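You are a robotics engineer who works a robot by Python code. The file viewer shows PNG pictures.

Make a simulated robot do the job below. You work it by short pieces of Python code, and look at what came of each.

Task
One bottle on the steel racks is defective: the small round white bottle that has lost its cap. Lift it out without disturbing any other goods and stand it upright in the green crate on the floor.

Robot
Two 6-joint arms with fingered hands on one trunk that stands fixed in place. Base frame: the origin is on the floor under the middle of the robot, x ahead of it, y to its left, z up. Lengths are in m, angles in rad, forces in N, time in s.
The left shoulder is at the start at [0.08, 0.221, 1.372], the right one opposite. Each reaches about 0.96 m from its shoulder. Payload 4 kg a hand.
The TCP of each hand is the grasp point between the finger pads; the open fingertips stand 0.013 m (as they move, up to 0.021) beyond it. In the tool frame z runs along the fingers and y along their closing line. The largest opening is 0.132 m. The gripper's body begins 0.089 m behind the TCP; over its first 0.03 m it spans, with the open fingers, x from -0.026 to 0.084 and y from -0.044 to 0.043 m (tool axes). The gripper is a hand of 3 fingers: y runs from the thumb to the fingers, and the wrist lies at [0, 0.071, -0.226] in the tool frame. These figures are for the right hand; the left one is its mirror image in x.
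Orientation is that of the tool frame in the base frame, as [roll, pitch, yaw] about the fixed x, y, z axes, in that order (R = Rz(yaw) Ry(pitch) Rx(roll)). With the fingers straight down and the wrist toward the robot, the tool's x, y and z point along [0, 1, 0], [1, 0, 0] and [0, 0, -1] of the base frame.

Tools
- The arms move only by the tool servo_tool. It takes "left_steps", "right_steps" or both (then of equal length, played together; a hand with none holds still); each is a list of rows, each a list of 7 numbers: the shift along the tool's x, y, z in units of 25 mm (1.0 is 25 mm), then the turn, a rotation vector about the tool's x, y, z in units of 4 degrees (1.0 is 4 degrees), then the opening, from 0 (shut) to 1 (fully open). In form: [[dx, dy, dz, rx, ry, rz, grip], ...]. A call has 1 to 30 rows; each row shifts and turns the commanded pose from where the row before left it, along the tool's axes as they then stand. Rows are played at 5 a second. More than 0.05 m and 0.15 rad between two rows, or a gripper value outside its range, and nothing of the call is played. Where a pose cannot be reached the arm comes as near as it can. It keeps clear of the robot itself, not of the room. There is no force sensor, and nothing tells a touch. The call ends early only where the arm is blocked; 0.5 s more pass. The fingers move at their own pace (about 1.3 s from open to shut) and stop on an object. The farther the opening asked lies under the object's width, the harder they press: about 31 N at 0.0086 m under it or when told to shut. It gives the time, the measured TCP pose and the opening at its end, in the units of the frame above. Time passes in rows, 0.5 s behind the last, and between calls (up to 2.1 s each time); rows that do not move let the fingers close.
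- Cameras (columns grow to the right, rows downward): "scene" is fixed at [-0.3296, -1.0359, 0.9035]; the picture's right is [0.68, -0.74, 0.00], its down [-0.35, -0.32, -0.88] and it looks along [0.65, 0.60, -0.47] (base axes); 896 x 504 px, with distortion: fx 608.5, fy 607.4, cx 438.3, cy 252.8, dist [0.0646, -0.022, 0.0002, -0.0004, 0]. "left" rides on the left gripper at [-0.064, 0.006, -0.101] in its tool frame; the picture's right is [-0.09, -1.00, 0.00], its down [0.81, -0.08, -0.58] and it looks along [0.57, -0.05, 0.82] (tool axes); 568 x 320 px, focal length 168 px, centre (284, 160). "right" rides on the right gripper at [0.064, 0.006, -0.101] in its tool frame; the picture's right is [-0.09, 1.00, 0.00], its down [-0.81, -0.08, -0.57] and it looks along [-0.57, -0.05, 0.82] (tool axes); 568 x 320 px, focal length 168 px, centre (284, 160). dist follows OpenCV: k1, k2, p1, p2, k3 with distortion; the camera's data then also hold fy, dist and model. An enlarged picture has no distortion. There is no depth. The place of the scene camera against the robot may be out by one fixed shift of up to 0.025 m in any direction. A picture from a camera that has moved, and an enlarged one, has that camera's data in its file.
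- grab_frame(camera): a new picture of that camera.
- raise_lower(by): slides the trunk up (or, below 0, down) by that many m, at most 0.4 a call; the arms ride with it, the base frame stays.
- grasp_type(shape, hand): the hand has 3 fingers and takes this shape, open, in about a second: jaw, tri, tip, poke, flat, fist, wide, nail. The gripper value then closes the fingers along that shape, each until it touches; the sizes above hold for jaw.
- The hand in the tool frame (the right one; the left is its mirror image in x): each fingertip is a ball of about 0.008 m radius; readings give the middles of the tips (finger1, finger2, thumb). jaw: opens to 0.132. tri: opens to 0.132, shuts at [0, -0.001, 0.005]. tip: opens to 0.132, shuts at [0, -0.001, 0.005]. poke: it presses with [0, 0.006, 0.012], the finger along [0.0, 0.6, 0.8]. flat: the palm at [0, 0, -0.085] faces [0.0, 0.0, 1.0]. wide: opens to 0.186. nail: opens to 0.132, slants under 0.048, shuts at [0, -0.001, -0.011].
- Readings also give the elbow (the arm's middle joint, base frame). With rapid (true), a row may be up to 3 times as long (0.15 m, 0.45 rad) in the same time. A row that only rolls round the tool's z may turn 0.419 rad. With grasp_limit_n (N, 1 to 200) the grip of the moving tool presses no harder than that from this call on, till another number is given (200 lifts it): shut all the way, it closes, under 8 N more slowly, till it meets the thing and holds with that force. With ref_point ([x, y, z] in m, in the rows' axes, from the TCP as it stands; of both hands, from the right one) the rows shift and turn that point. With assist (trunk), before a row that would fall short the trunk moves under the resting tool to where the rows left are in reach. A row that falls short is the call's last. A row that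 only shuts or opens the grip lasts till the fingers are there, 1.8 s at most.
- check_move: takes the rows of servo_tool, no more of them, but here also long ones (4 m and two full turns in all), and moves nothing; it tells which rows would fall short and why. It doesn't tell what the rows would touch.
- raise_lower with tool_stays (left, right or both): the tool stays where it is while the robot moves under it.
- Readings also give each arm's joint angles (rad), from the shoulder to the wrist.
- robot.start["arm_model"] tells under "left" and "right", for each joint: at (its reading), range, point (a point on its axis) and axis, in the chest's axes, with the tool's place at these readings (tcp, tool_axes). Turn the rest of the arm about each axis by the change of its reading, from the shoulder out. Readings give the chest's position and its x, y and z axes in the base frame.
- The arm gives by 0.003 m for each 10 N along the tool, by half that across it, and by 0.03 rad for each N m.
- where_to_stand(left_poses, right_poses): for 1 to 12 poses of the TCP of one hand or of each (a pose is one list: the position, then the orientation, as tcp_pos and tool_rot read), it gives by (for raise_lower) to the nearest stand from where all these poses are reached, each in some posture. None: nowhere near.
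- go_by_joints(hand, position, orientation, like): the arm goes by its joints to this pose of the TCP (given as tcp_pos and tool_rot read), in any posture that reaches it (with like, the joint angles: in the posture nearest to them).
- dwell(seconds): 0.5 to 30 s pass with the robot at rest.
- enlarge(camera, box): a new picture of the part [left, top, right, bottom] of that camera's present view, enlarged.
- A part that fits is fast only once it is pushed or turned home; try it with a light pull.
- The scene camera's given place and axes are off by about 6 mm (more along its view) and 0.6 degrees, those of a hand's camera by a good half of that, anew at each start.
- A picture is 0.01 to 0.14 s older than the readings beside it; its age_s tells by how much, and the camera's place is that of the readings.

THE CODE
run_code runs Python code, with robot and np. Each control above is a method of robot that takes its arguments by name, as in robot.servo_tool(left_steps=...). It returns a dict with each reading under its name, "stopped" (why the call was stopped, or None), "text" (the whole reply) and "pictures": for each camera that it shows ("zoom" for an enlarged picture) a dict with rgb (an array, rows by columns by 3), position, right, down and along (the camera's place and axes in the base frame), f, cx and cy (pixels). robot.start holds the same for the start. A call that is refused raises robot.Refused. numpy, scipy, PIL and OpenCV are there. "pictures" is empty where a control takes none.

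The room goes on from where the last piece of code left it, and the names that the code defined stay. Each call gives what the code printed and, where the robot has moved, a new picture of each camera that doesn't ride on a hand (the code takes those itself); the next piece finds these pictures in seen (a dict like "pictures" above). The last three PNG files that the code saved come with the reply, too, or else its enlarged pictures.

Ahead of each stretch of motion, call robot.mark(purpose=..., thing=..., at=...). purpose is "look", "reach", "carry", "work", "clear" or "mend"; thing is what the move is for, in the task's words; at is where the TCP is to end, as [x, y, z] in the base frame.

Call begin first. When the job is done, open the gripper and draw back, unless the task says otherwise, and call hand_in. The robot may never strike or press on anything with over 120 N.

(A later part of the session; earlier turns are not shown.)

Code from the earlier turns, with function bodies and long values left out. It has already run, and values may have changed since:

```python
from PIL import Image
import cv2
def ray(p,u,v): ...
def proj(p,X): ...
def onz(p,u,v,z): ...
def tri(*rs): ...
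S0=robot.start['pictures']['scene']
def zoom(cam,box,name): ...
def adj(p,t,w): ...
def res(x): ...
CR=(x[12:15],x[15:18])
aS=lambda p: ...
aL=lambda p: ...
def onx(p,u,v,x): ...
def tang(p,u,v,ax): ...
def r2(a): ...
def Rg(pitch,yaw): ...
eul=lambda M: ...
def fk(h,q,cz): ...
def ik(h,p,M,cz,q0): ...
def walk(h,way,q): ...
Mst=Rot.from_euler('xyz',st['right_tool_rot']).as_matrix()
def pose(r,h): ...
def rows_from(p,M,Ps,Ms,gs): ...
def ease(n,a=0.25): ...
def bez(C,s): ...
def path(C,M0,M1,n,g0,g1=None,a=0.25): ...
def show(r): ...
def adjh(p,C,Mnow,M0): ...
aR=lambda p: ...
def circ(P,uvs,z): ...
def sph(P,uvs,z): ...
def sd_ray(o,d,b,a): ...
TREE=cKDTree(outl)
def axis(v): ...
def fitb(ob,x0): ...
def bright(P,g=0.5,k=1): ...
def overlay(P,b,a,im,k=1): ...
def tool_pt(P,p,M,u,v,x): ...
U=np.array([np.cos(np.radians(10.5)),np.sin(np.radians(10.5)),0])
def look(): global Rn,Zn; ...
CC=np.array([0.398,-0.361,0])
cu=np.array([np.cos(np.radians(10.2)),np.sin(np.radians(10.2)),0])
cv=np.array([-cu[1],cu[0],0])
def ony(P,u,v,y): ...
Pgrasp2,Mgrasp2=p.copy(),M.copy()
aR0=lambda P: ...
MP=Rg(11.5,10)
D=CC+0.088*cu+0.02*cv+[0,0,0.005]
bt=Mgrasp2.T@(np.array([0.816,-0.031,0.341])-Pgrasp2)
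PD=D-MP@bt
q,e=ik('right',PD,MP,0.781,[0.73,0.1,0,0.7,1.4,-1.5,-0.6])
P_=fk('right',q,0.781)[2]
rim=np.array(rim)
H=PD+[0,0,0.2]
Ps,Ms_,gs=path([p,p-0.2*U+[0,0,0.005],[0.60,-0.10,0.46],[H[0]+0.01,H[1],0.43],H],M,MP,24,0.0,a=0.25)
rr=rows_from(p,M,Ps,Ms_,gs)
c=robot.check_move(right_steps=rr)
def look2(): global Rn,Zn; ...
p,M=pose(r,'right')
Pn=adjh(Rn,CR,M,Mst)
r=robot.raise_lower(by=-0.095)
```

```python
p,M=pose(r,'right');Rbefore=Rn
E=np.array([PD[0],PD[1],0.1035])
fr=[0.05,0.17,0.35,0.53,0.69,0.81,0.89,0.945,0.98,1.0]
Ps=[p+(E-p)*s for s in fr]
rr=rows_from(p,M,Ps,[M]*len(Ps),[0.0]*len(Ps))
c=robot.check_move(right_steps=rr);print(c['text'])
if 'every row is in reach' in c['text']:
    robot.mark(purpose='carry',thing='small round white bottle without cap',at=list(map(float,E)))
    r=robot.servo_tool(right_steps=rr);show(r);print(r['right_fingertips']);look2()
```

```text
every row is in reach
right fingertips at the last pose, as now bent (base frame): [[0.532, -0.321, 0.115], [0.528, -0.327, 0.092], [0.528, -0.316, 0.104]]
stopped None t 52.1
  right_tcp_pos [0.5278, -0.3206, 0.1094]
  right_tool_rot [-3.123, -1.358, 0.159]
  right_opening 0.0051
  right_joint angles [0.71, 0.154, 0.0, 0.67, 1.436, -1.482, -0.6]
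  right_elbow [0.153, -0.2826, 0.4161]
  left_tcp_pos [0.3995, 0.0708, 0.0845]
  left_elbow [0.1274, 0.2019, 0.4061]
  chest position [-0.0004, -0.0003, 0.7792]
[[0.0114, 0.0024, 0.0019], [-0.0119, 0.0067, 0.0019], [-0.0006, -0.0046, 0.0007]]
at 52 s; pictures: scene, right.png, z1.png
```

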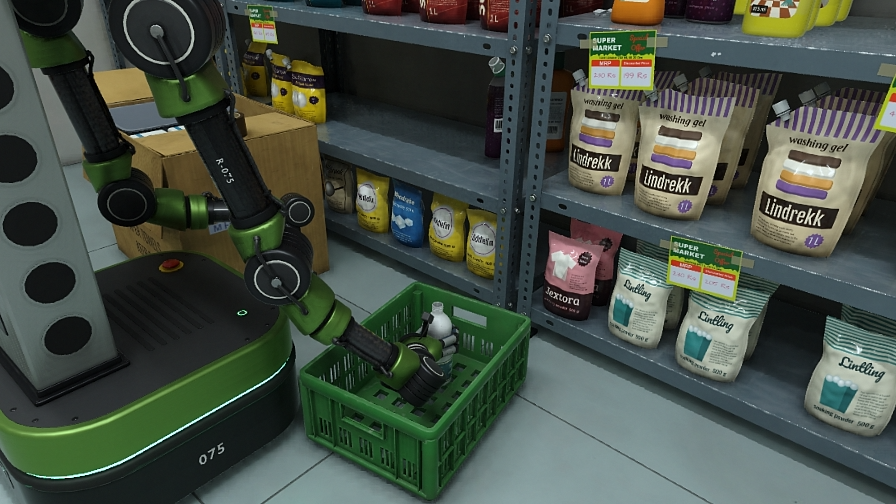

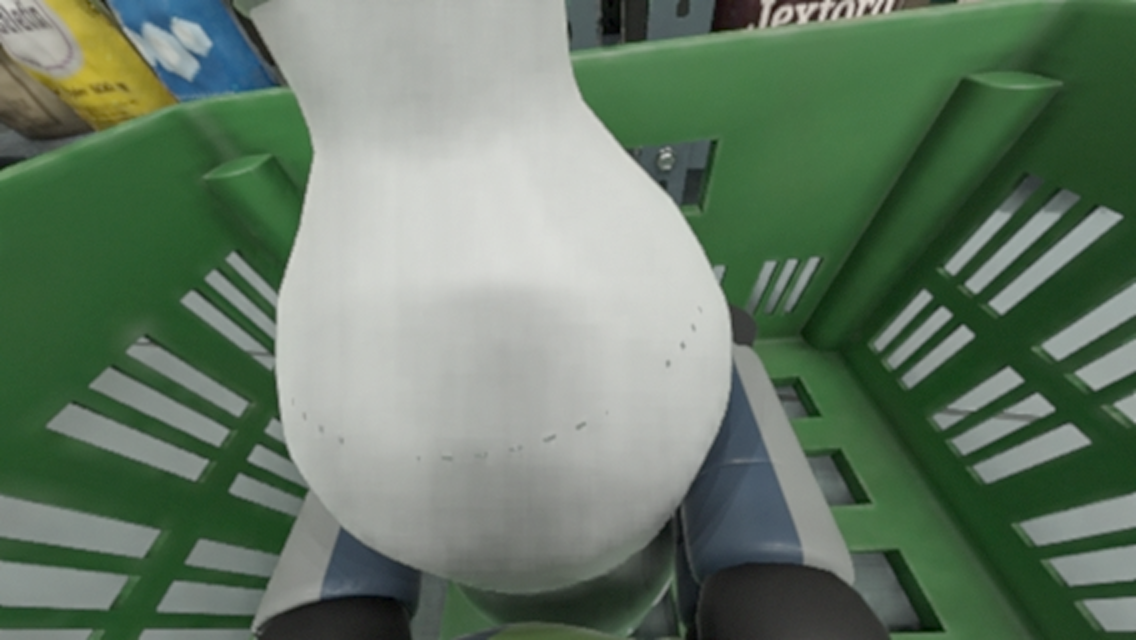

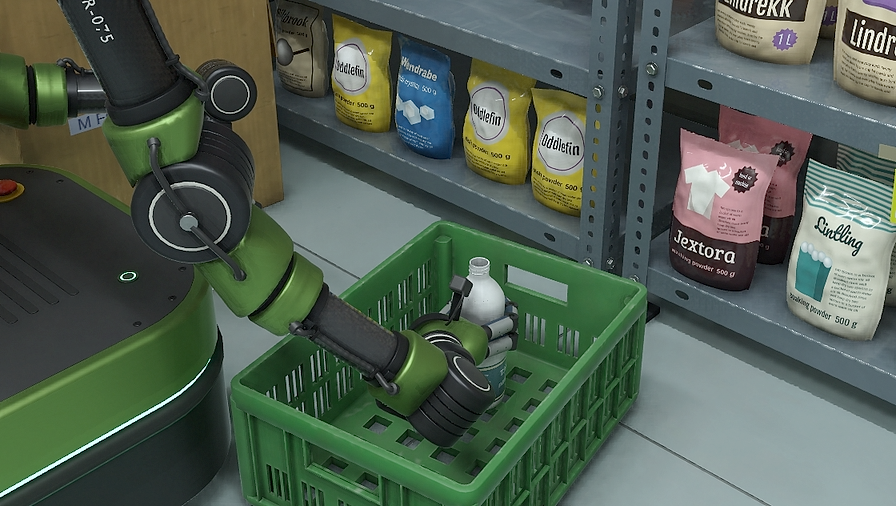

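```python
p,M=pose(r,'right');Pn=adjh(Rn,CR,M,Mst)
for z_ in (0.0,0.005,0.01,0.015):
    Q=np.array([onz(Pn,u/2,v/2,z_) for u,v in [(800,376),(843,448),(900,549)]]);print(z_,((Q-CC)@cu).round(4),((Q-CC)@cv).round(4))
Zp=zoom('scene',[385,280,485,410],'z1.png');im=bright(Zp,.6)
bb=p+M@bt;print('base by grip',bb)
Image.fromarray(overlay(aS(Zp),bb,np.array([0,0,1.]),im)).save('z1.png')
Zw=zoom('scene',[285,280,455,440],'z2.png');Image.fromarray(bright(Zw,.6)).save('z2.png')
a_,b_,P_=fk('right',r['right_joint angles'],0.7792);print(a_,P_[5],P_[3])
for s in np.linspace(0,0.5,6):
    X=P_[5]*(1-s)+P_[3]*s;print(X.round(3),np.linalg.norm(rim-X,axis=1).min().round(3))
```

```text
0.0 [0.168  0.1219 0.0761] [-0.1254 -0.126  -0.1252]
0.005 [0.165  0.1201 0.0755] [-0.122  -0.1226 -0.1218]
0.01 [0.1621 0.1183 0.0749] [-0.1186 -0.1191 -0.1184]
0.015 [0.1591 0.1165 0.0743] [-0.1152 -0.1157 -0.115 ]
base by grip [ 0.48135985 -0.32636956  0.0115829 ]
[ 0.52810868 -0.32166576  0.10805907] [ 0.32348155 -0.43019278  0.15516717] [ 0.15235294 -0.283253    0.4150149 ]
[ 0.323 -0.43   0.155] 0.083
[ 0.306 -0.415  0.181] 0.086
[ 0.289 -0.401  0.207] 0.082
[ 0.272 -0.386  0.233] 0.088
[ 0.255 -0.371  0.259] 0.103
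[ 0.238 -0.357  0.285] 0.123
at 52 s; pictures: z1.png, z2.png
```

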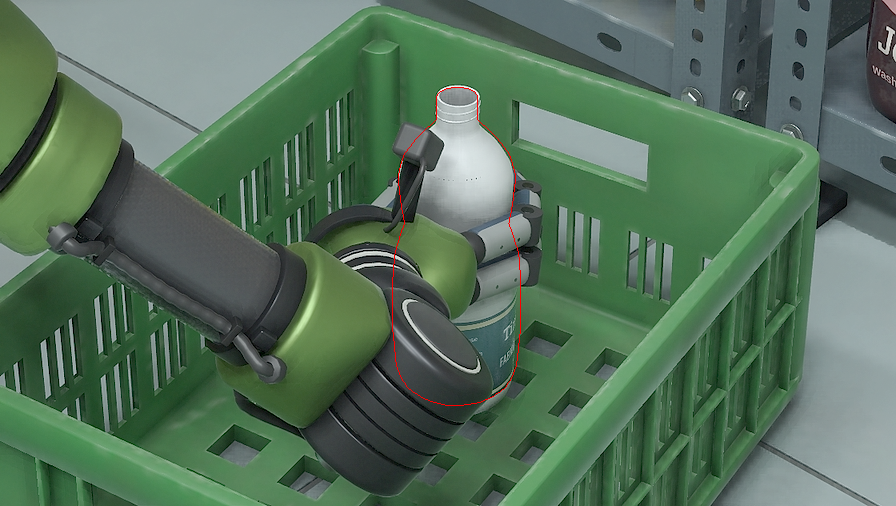

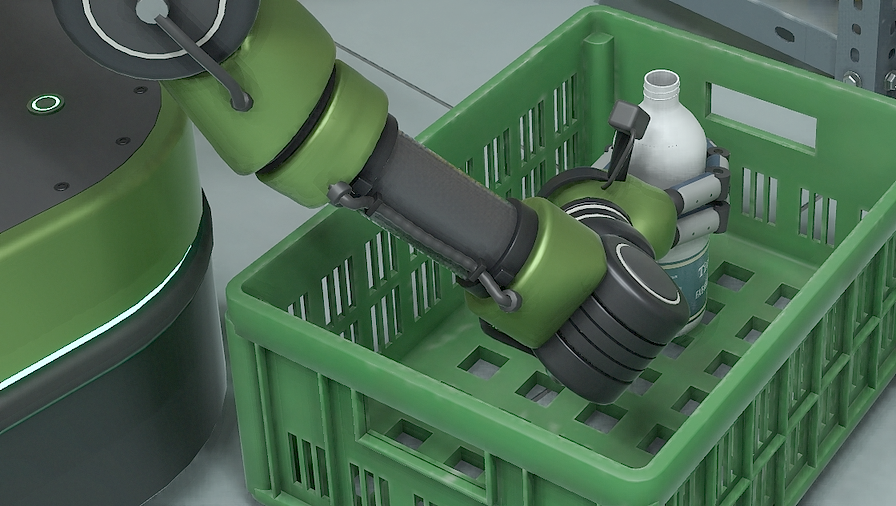

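```python
robot.mark(purpose='clear',thing='small round white bottle without cap',at=r['right_tcp_pos'])
r=robot.servo_tool(right_steps=[[0,0,0,0,0,0,g] for g in (0.1,0.2,0.35,0.55,0.75,0.95,1.0)]);show(r);print(r['right_fingertips'])
Rn=robot.grab_frame(camera='right')['pictures']['right'];Image.fromarray(bright(Rn,.7,2)).save('right.png')
Zp=zoom('scene',[385,280,485,410],'z1.png');Image.fromarray(bright(Zp,.7)).save('z1.png')
```

```text
stopped None t 56.0
  right_tcp_pos [0.5268, -0.32, 0.1027]
  right_tool_rot [-3.135, -1.369, 0.169]
  right_opening 0.1309
  right_joint angles [0.71, 0.176, 0.0, 0.611, 1.445, -1.478, -0.651]
  right_elbow [0.1576, -0.2858, 0.4181]
  left_tcp_pos [0.3994, 0.0708, 0.0847]
  left_elbow [0.1187, 0.2006, 0.4065]
  chest position [0.0016, -0.0004, 0.78]
[[0.0116, 0.0737, 0.0043], [-0.0117, 0.0739, 0.005], [0.0009, -0.0749, 0.0042]]
at 56 s; pictures: scene, right.png, z1.png
```

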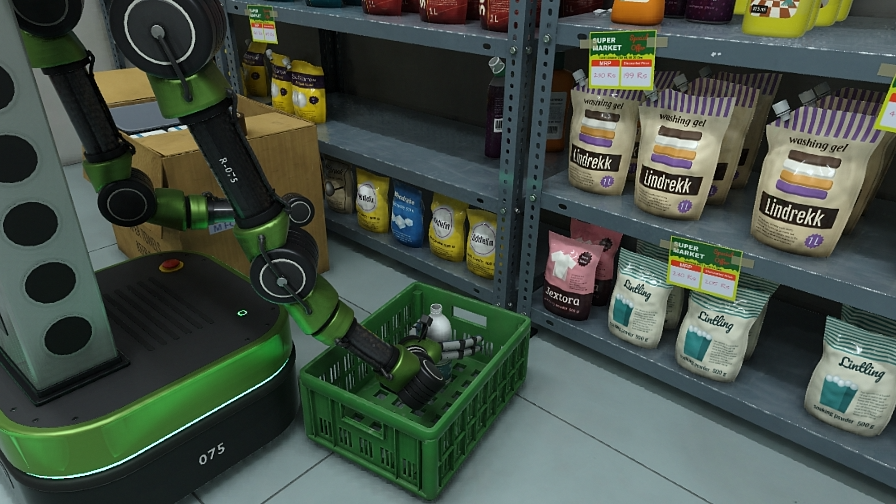

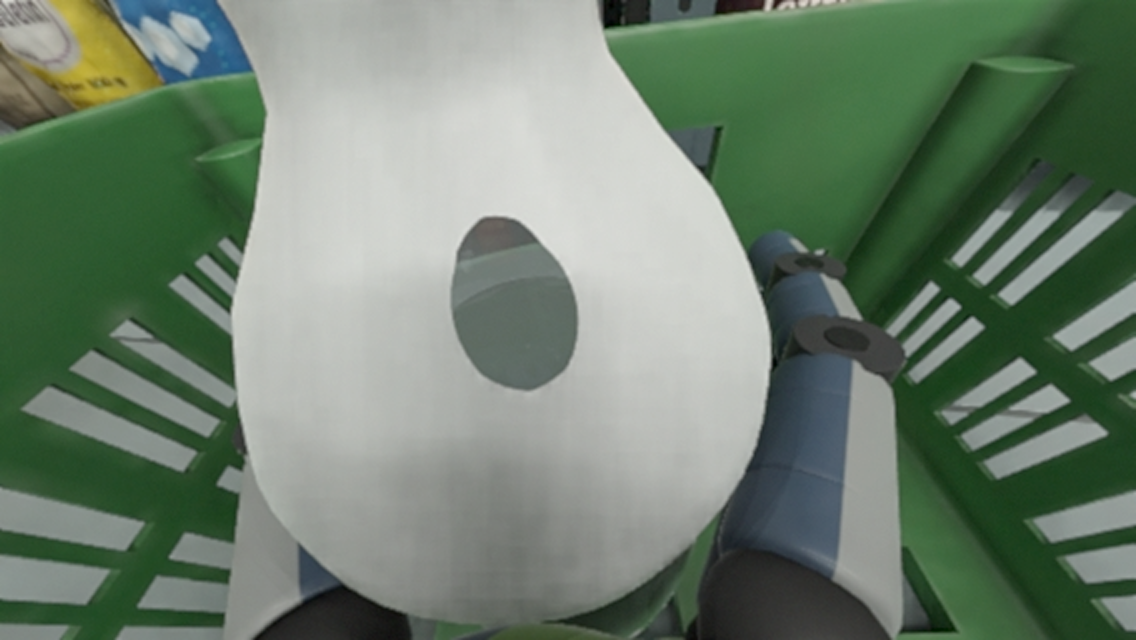

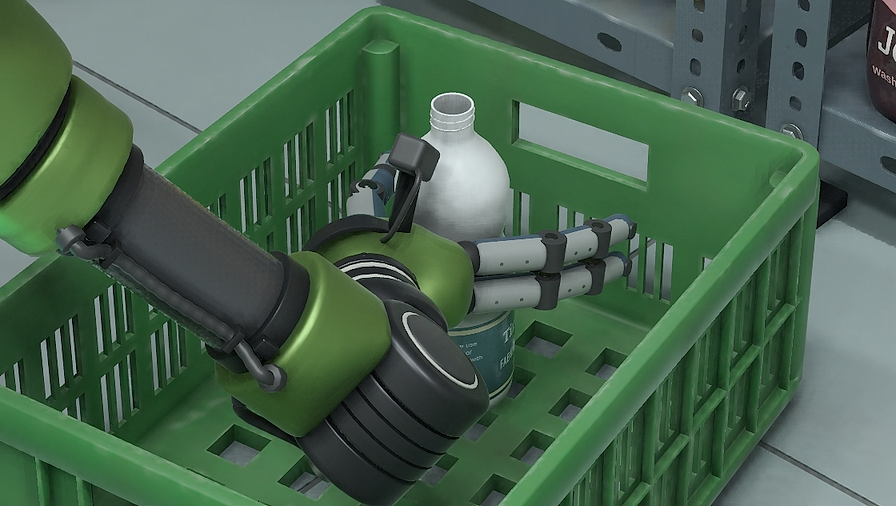

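```python
p,M=pose(r,'right');Pn=adjh(Rn,CR,M,Mst)
ob=[(aS(Zp),[(430,102),(474,104),(452,92),(474,133),(497,152),(510,185),(514,330),(513,380),(505,398),(431,130)]),
    (Pn,[(266/2,112/2),(232/2,320/2),(255/2,480/2),(330/2,575/2),(480/2,623/2),(690/2,545/2),(770/2,350/2),(712/2,185/2),(609/2,52/2)])]
b,a,f=fitb(ob,np.array([0.479,-0.327,0.01,0.0,0.0]))
print(b,a,np.degrees(np.arccos(a[2])),np.round(f,4));print(M.T@(b+0.137*a-p))
Image.fromarray(overlay(aS(Zp),b,a,bright(Zp,.6))).save('z1.png')
F=p-0.06*cu+[0,0,0.21]
Ps,Ms_,gs=path([p,p-0.03*cu+[0,0,0.005],p-0.02*cu+[0,0,0.06],F],M,M,14,1.0,a=0.4)
q=np.array(r['right_joint angles'])
for P_ in Ps:
    q,e=ik('right',P_,M,0.78,q);J=fk('right',q,0.78)[2]
    cl=min(np.linalg.norm(rim-(J[5]*(1-s)+J[3]*s),axis=1).min() for s in np.linspace(0,.8,17))
    g=[]
    for t in [(-0.02,0,-0.088),(0,0,-0.085),(0.018,0,-0.087)]:
        X=P_+M@np.array(t)-b;h=X@a;g.append(TREE.query([h,np.linalg.norm(X-h*a)])[0])
    print(P_.round(3),'rim',round(cl,3),'palm',np.round(g,3),'elb',J[3].round(2),q[5].round(2))
rr=rows_from(p,M,Ps,Ms_,gs);print(robot.check_move(right_steps=rr)['text'])
```

```text
[ 0.47366234 -0.33040629  0.01109534] [0.00700539 0.01667896 0.99983635] 1.0365613078888822 [ 0.0003  0.0015  0.0008 -0.0018  0.      0.0002 -0.0016  0.001   0.0018
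 -0.0018  0.0007  0.0016  0.0009  0.0003 -0.0013 -0.0025 -0.0002  0.0014
  0.0007]
[ 0.03386943 -0.00117154 -0.06081678]
[ 0.525 -0.32   0.103] rim 0.077 palm [0.006 0.003 0.001] elb [ 0.16 -0.29  0.42] -1.48
[ 0.518 -0.322  0.106] rim 0.072 palm [0.013 0.009 0.006] elb [ 0.15 -0.28  0.41] -1.5
[ 0.511 -0.323  0.116] rim 0.068 palm [0.022 0.015 0.013] elb [ 0.13 -0.27  0.41] -1.52
[ 0.506 -0.324  0.131] rim 0.069 palm [0.028 0.02  0.022] elb [ 0.12 -0.26  0.41] -1.54
[ 0.501 -0.325  0.152] rim 0.076 palm [0.031 0.029 0.037] elb [ 0.1  -0.24  0.4 ] -1.57
[ 0.497 -0.325  0.178] rim 0.088 palm [0.042 0.046 0.051] elb [ 0.08 -0.23  0.4 ] -1.6
[ 0.492 -0.326  0.204] rim 0.104 palm [0.06  0.059 0.067] elb [ 0.07 -0.21  0.4 ] -1.62
[ 0.487 -0.327  0.23 ] rim 0.123 palm [0.073 0.077 0.088] elb [ 0.06 -0.2   0.4 ] -1.65
[ 0.482 -0.328  0.255] rim 0.145 palm [0.091 0.098 0.111] elb [ 0.06 -0.19  0.41] -1.68
[ 0.477 -0.329  0.276] rim 0.163 palm [0.108 0.117 0.131] elb [ 0.05 -0.19  0.41] -1.7
[ 0.473 -0.33   0.292] rim 0.177 palm [0.122 0.133 0.147] elb [ 0.05 -0.18  0.41] -1.72
[ 0.47  -0.33   0.304] rim 0.188 palm [0.133 0.144 0.159] elb [ 0.05 -0.18  0.41] -1.74
[ 0.468 -0.331  0.31 ] rim 0.194 palm [0.139 0.151 0.166] elb [ 0.04 -0.18  0.41] -1.75
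[ 0.468 -0.331  0.313] rim 0.196 palm [0.141 0.153 0.168] elb [ 0.04 -0.18  0.41] -1.75
every row is in reach
right fingertips at the last pose, as now bent (base frame): [[0.488, -0.402, 0.325], [0.484, -0.402, 0.302], [0.459, -0.256, 0.313]]
at 56 s; pictures: scene, z1.png
```

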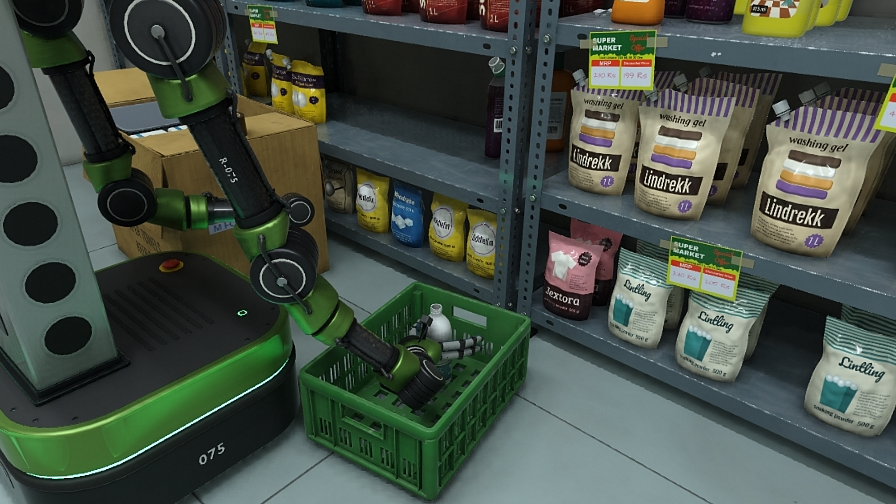

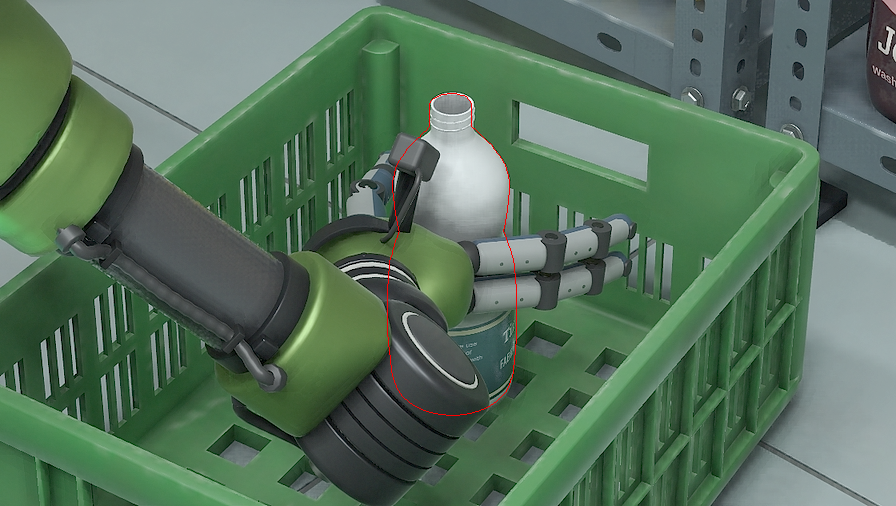

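```python
F=p-0.035*cu+[0,0,0.21]
Ps,Ms_,gs=path([p,p-0.032*cu+[0,0,0.004],p-0.022*cu+[0,0,0.06],F],M,M,15,1.0,a=0.45)
robot.mark(purpose='clear',thing='small round white bottle without cap',at=list(map(float,F)))
r=robot.servo_tool(right_steps=rows_from(p,M,Ps,Ms_,gs));show(r)
Rn=robot.grab_frame(camera='right')['pictures']['right'];Image.fromarray(bright(Rn,.7,2)).save('right.png')
Zp=zoom('scene',[385,280,485,410],'z1.png');Image.fromarray(bright(Zp,.7)).save('z1.png')
S1=robot.grab_frame(camera='scene')['pictures']['scene']
d=np.abs(cv2.GaussianBlur(S1['rgb'],(5,5),0).astype(int)-cv2.GaussianBlur(S0['rgb'],(5,5),0)).max(2)
Image.fromarray(np.clip(d*5,0,255).astype(np.uint8)).save('z2.png')
```

```text
stopped None t 59.4
  right_tcp_pos [0.4914, -0.3273, 0.3135]
  right_tool_rot [-3.135, -1.369, 0.169]
  right_opening 0.131
  right_joint angles [0.801, -0.216, 0.0, 1.763, 1.412, -1.679, 0.087]
  right_elbow [0.0484, -0.1905, 0.4027]
  left_tcp_pos [0.3994, 0.0708, 0.0846]
  left_elbow [0.1246, 0.2016, 0.4064]
  chest position [0.0013, -0.0002, 0.78]
at 59 s; pictures: scene, right.png, z1.png, z2.png
```

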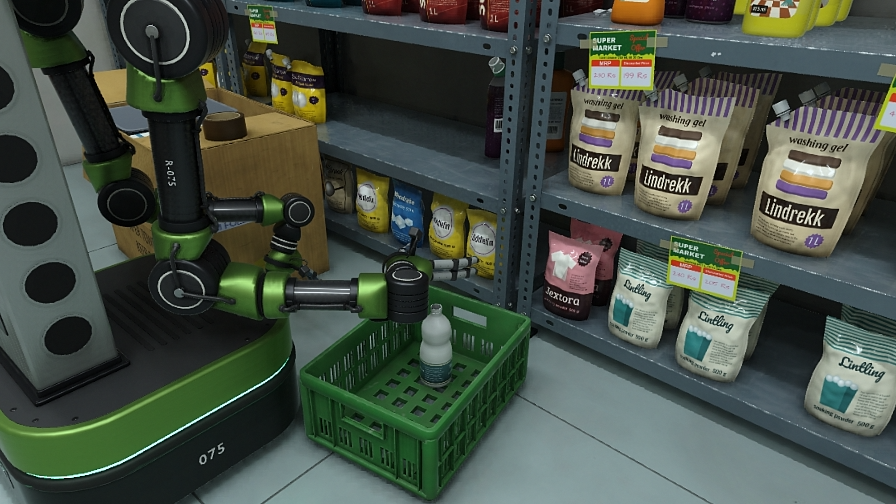

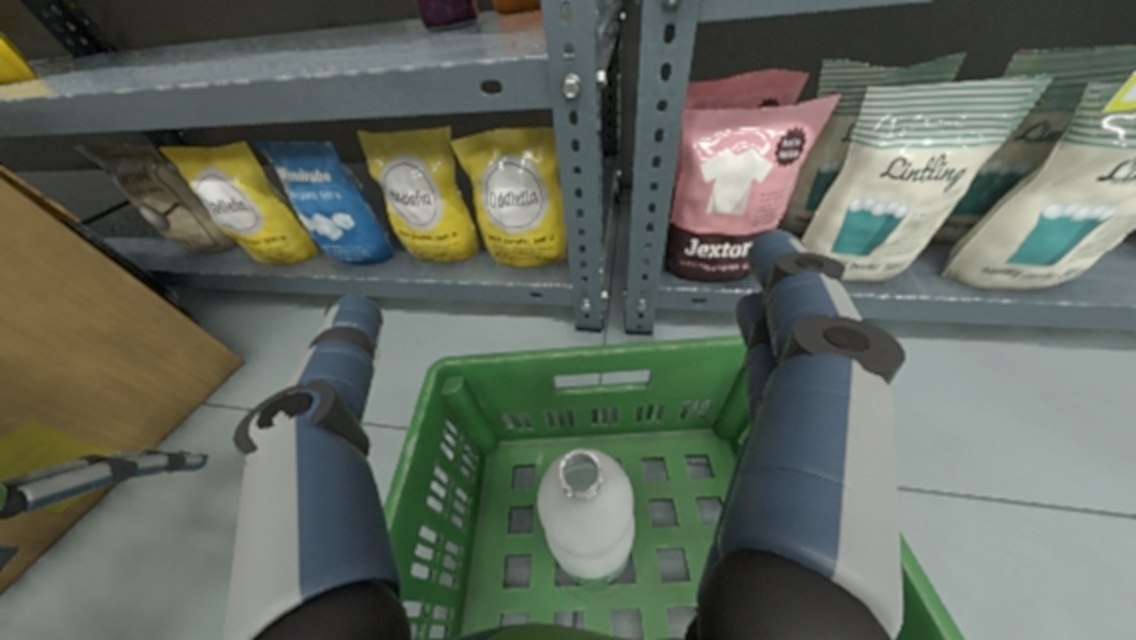

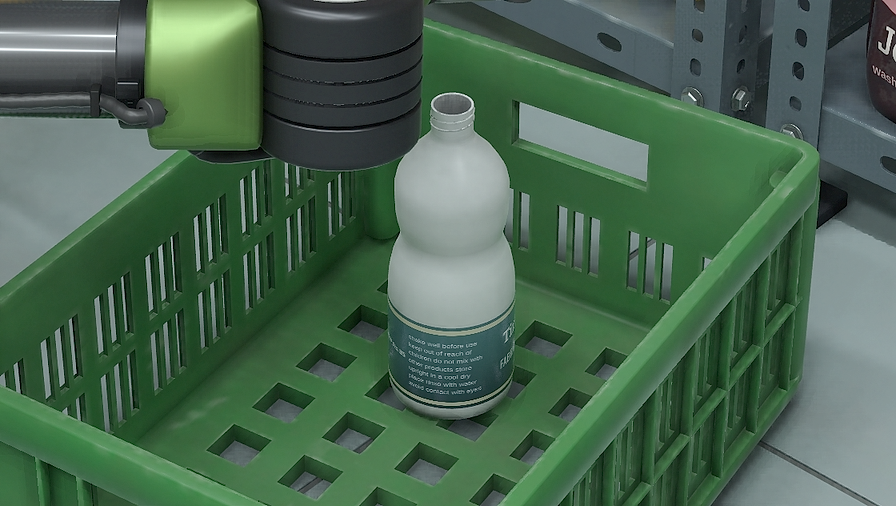

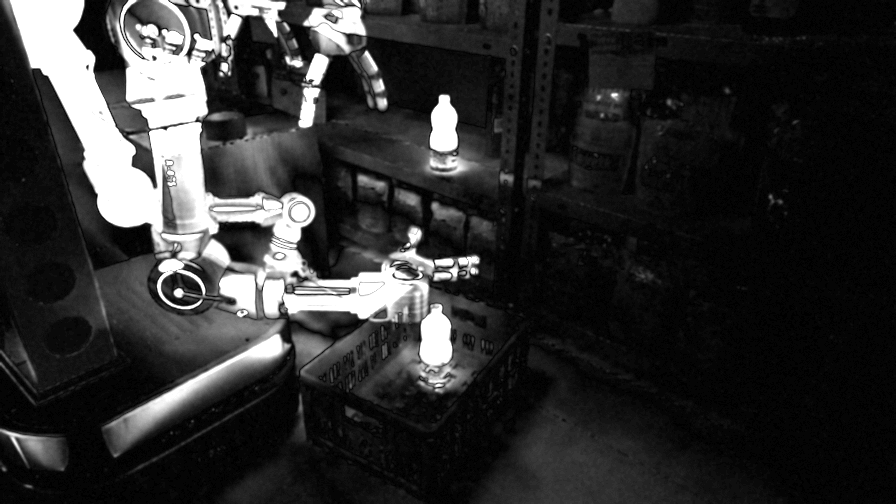

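Request:
hand_in()

```text
Handed in.
```

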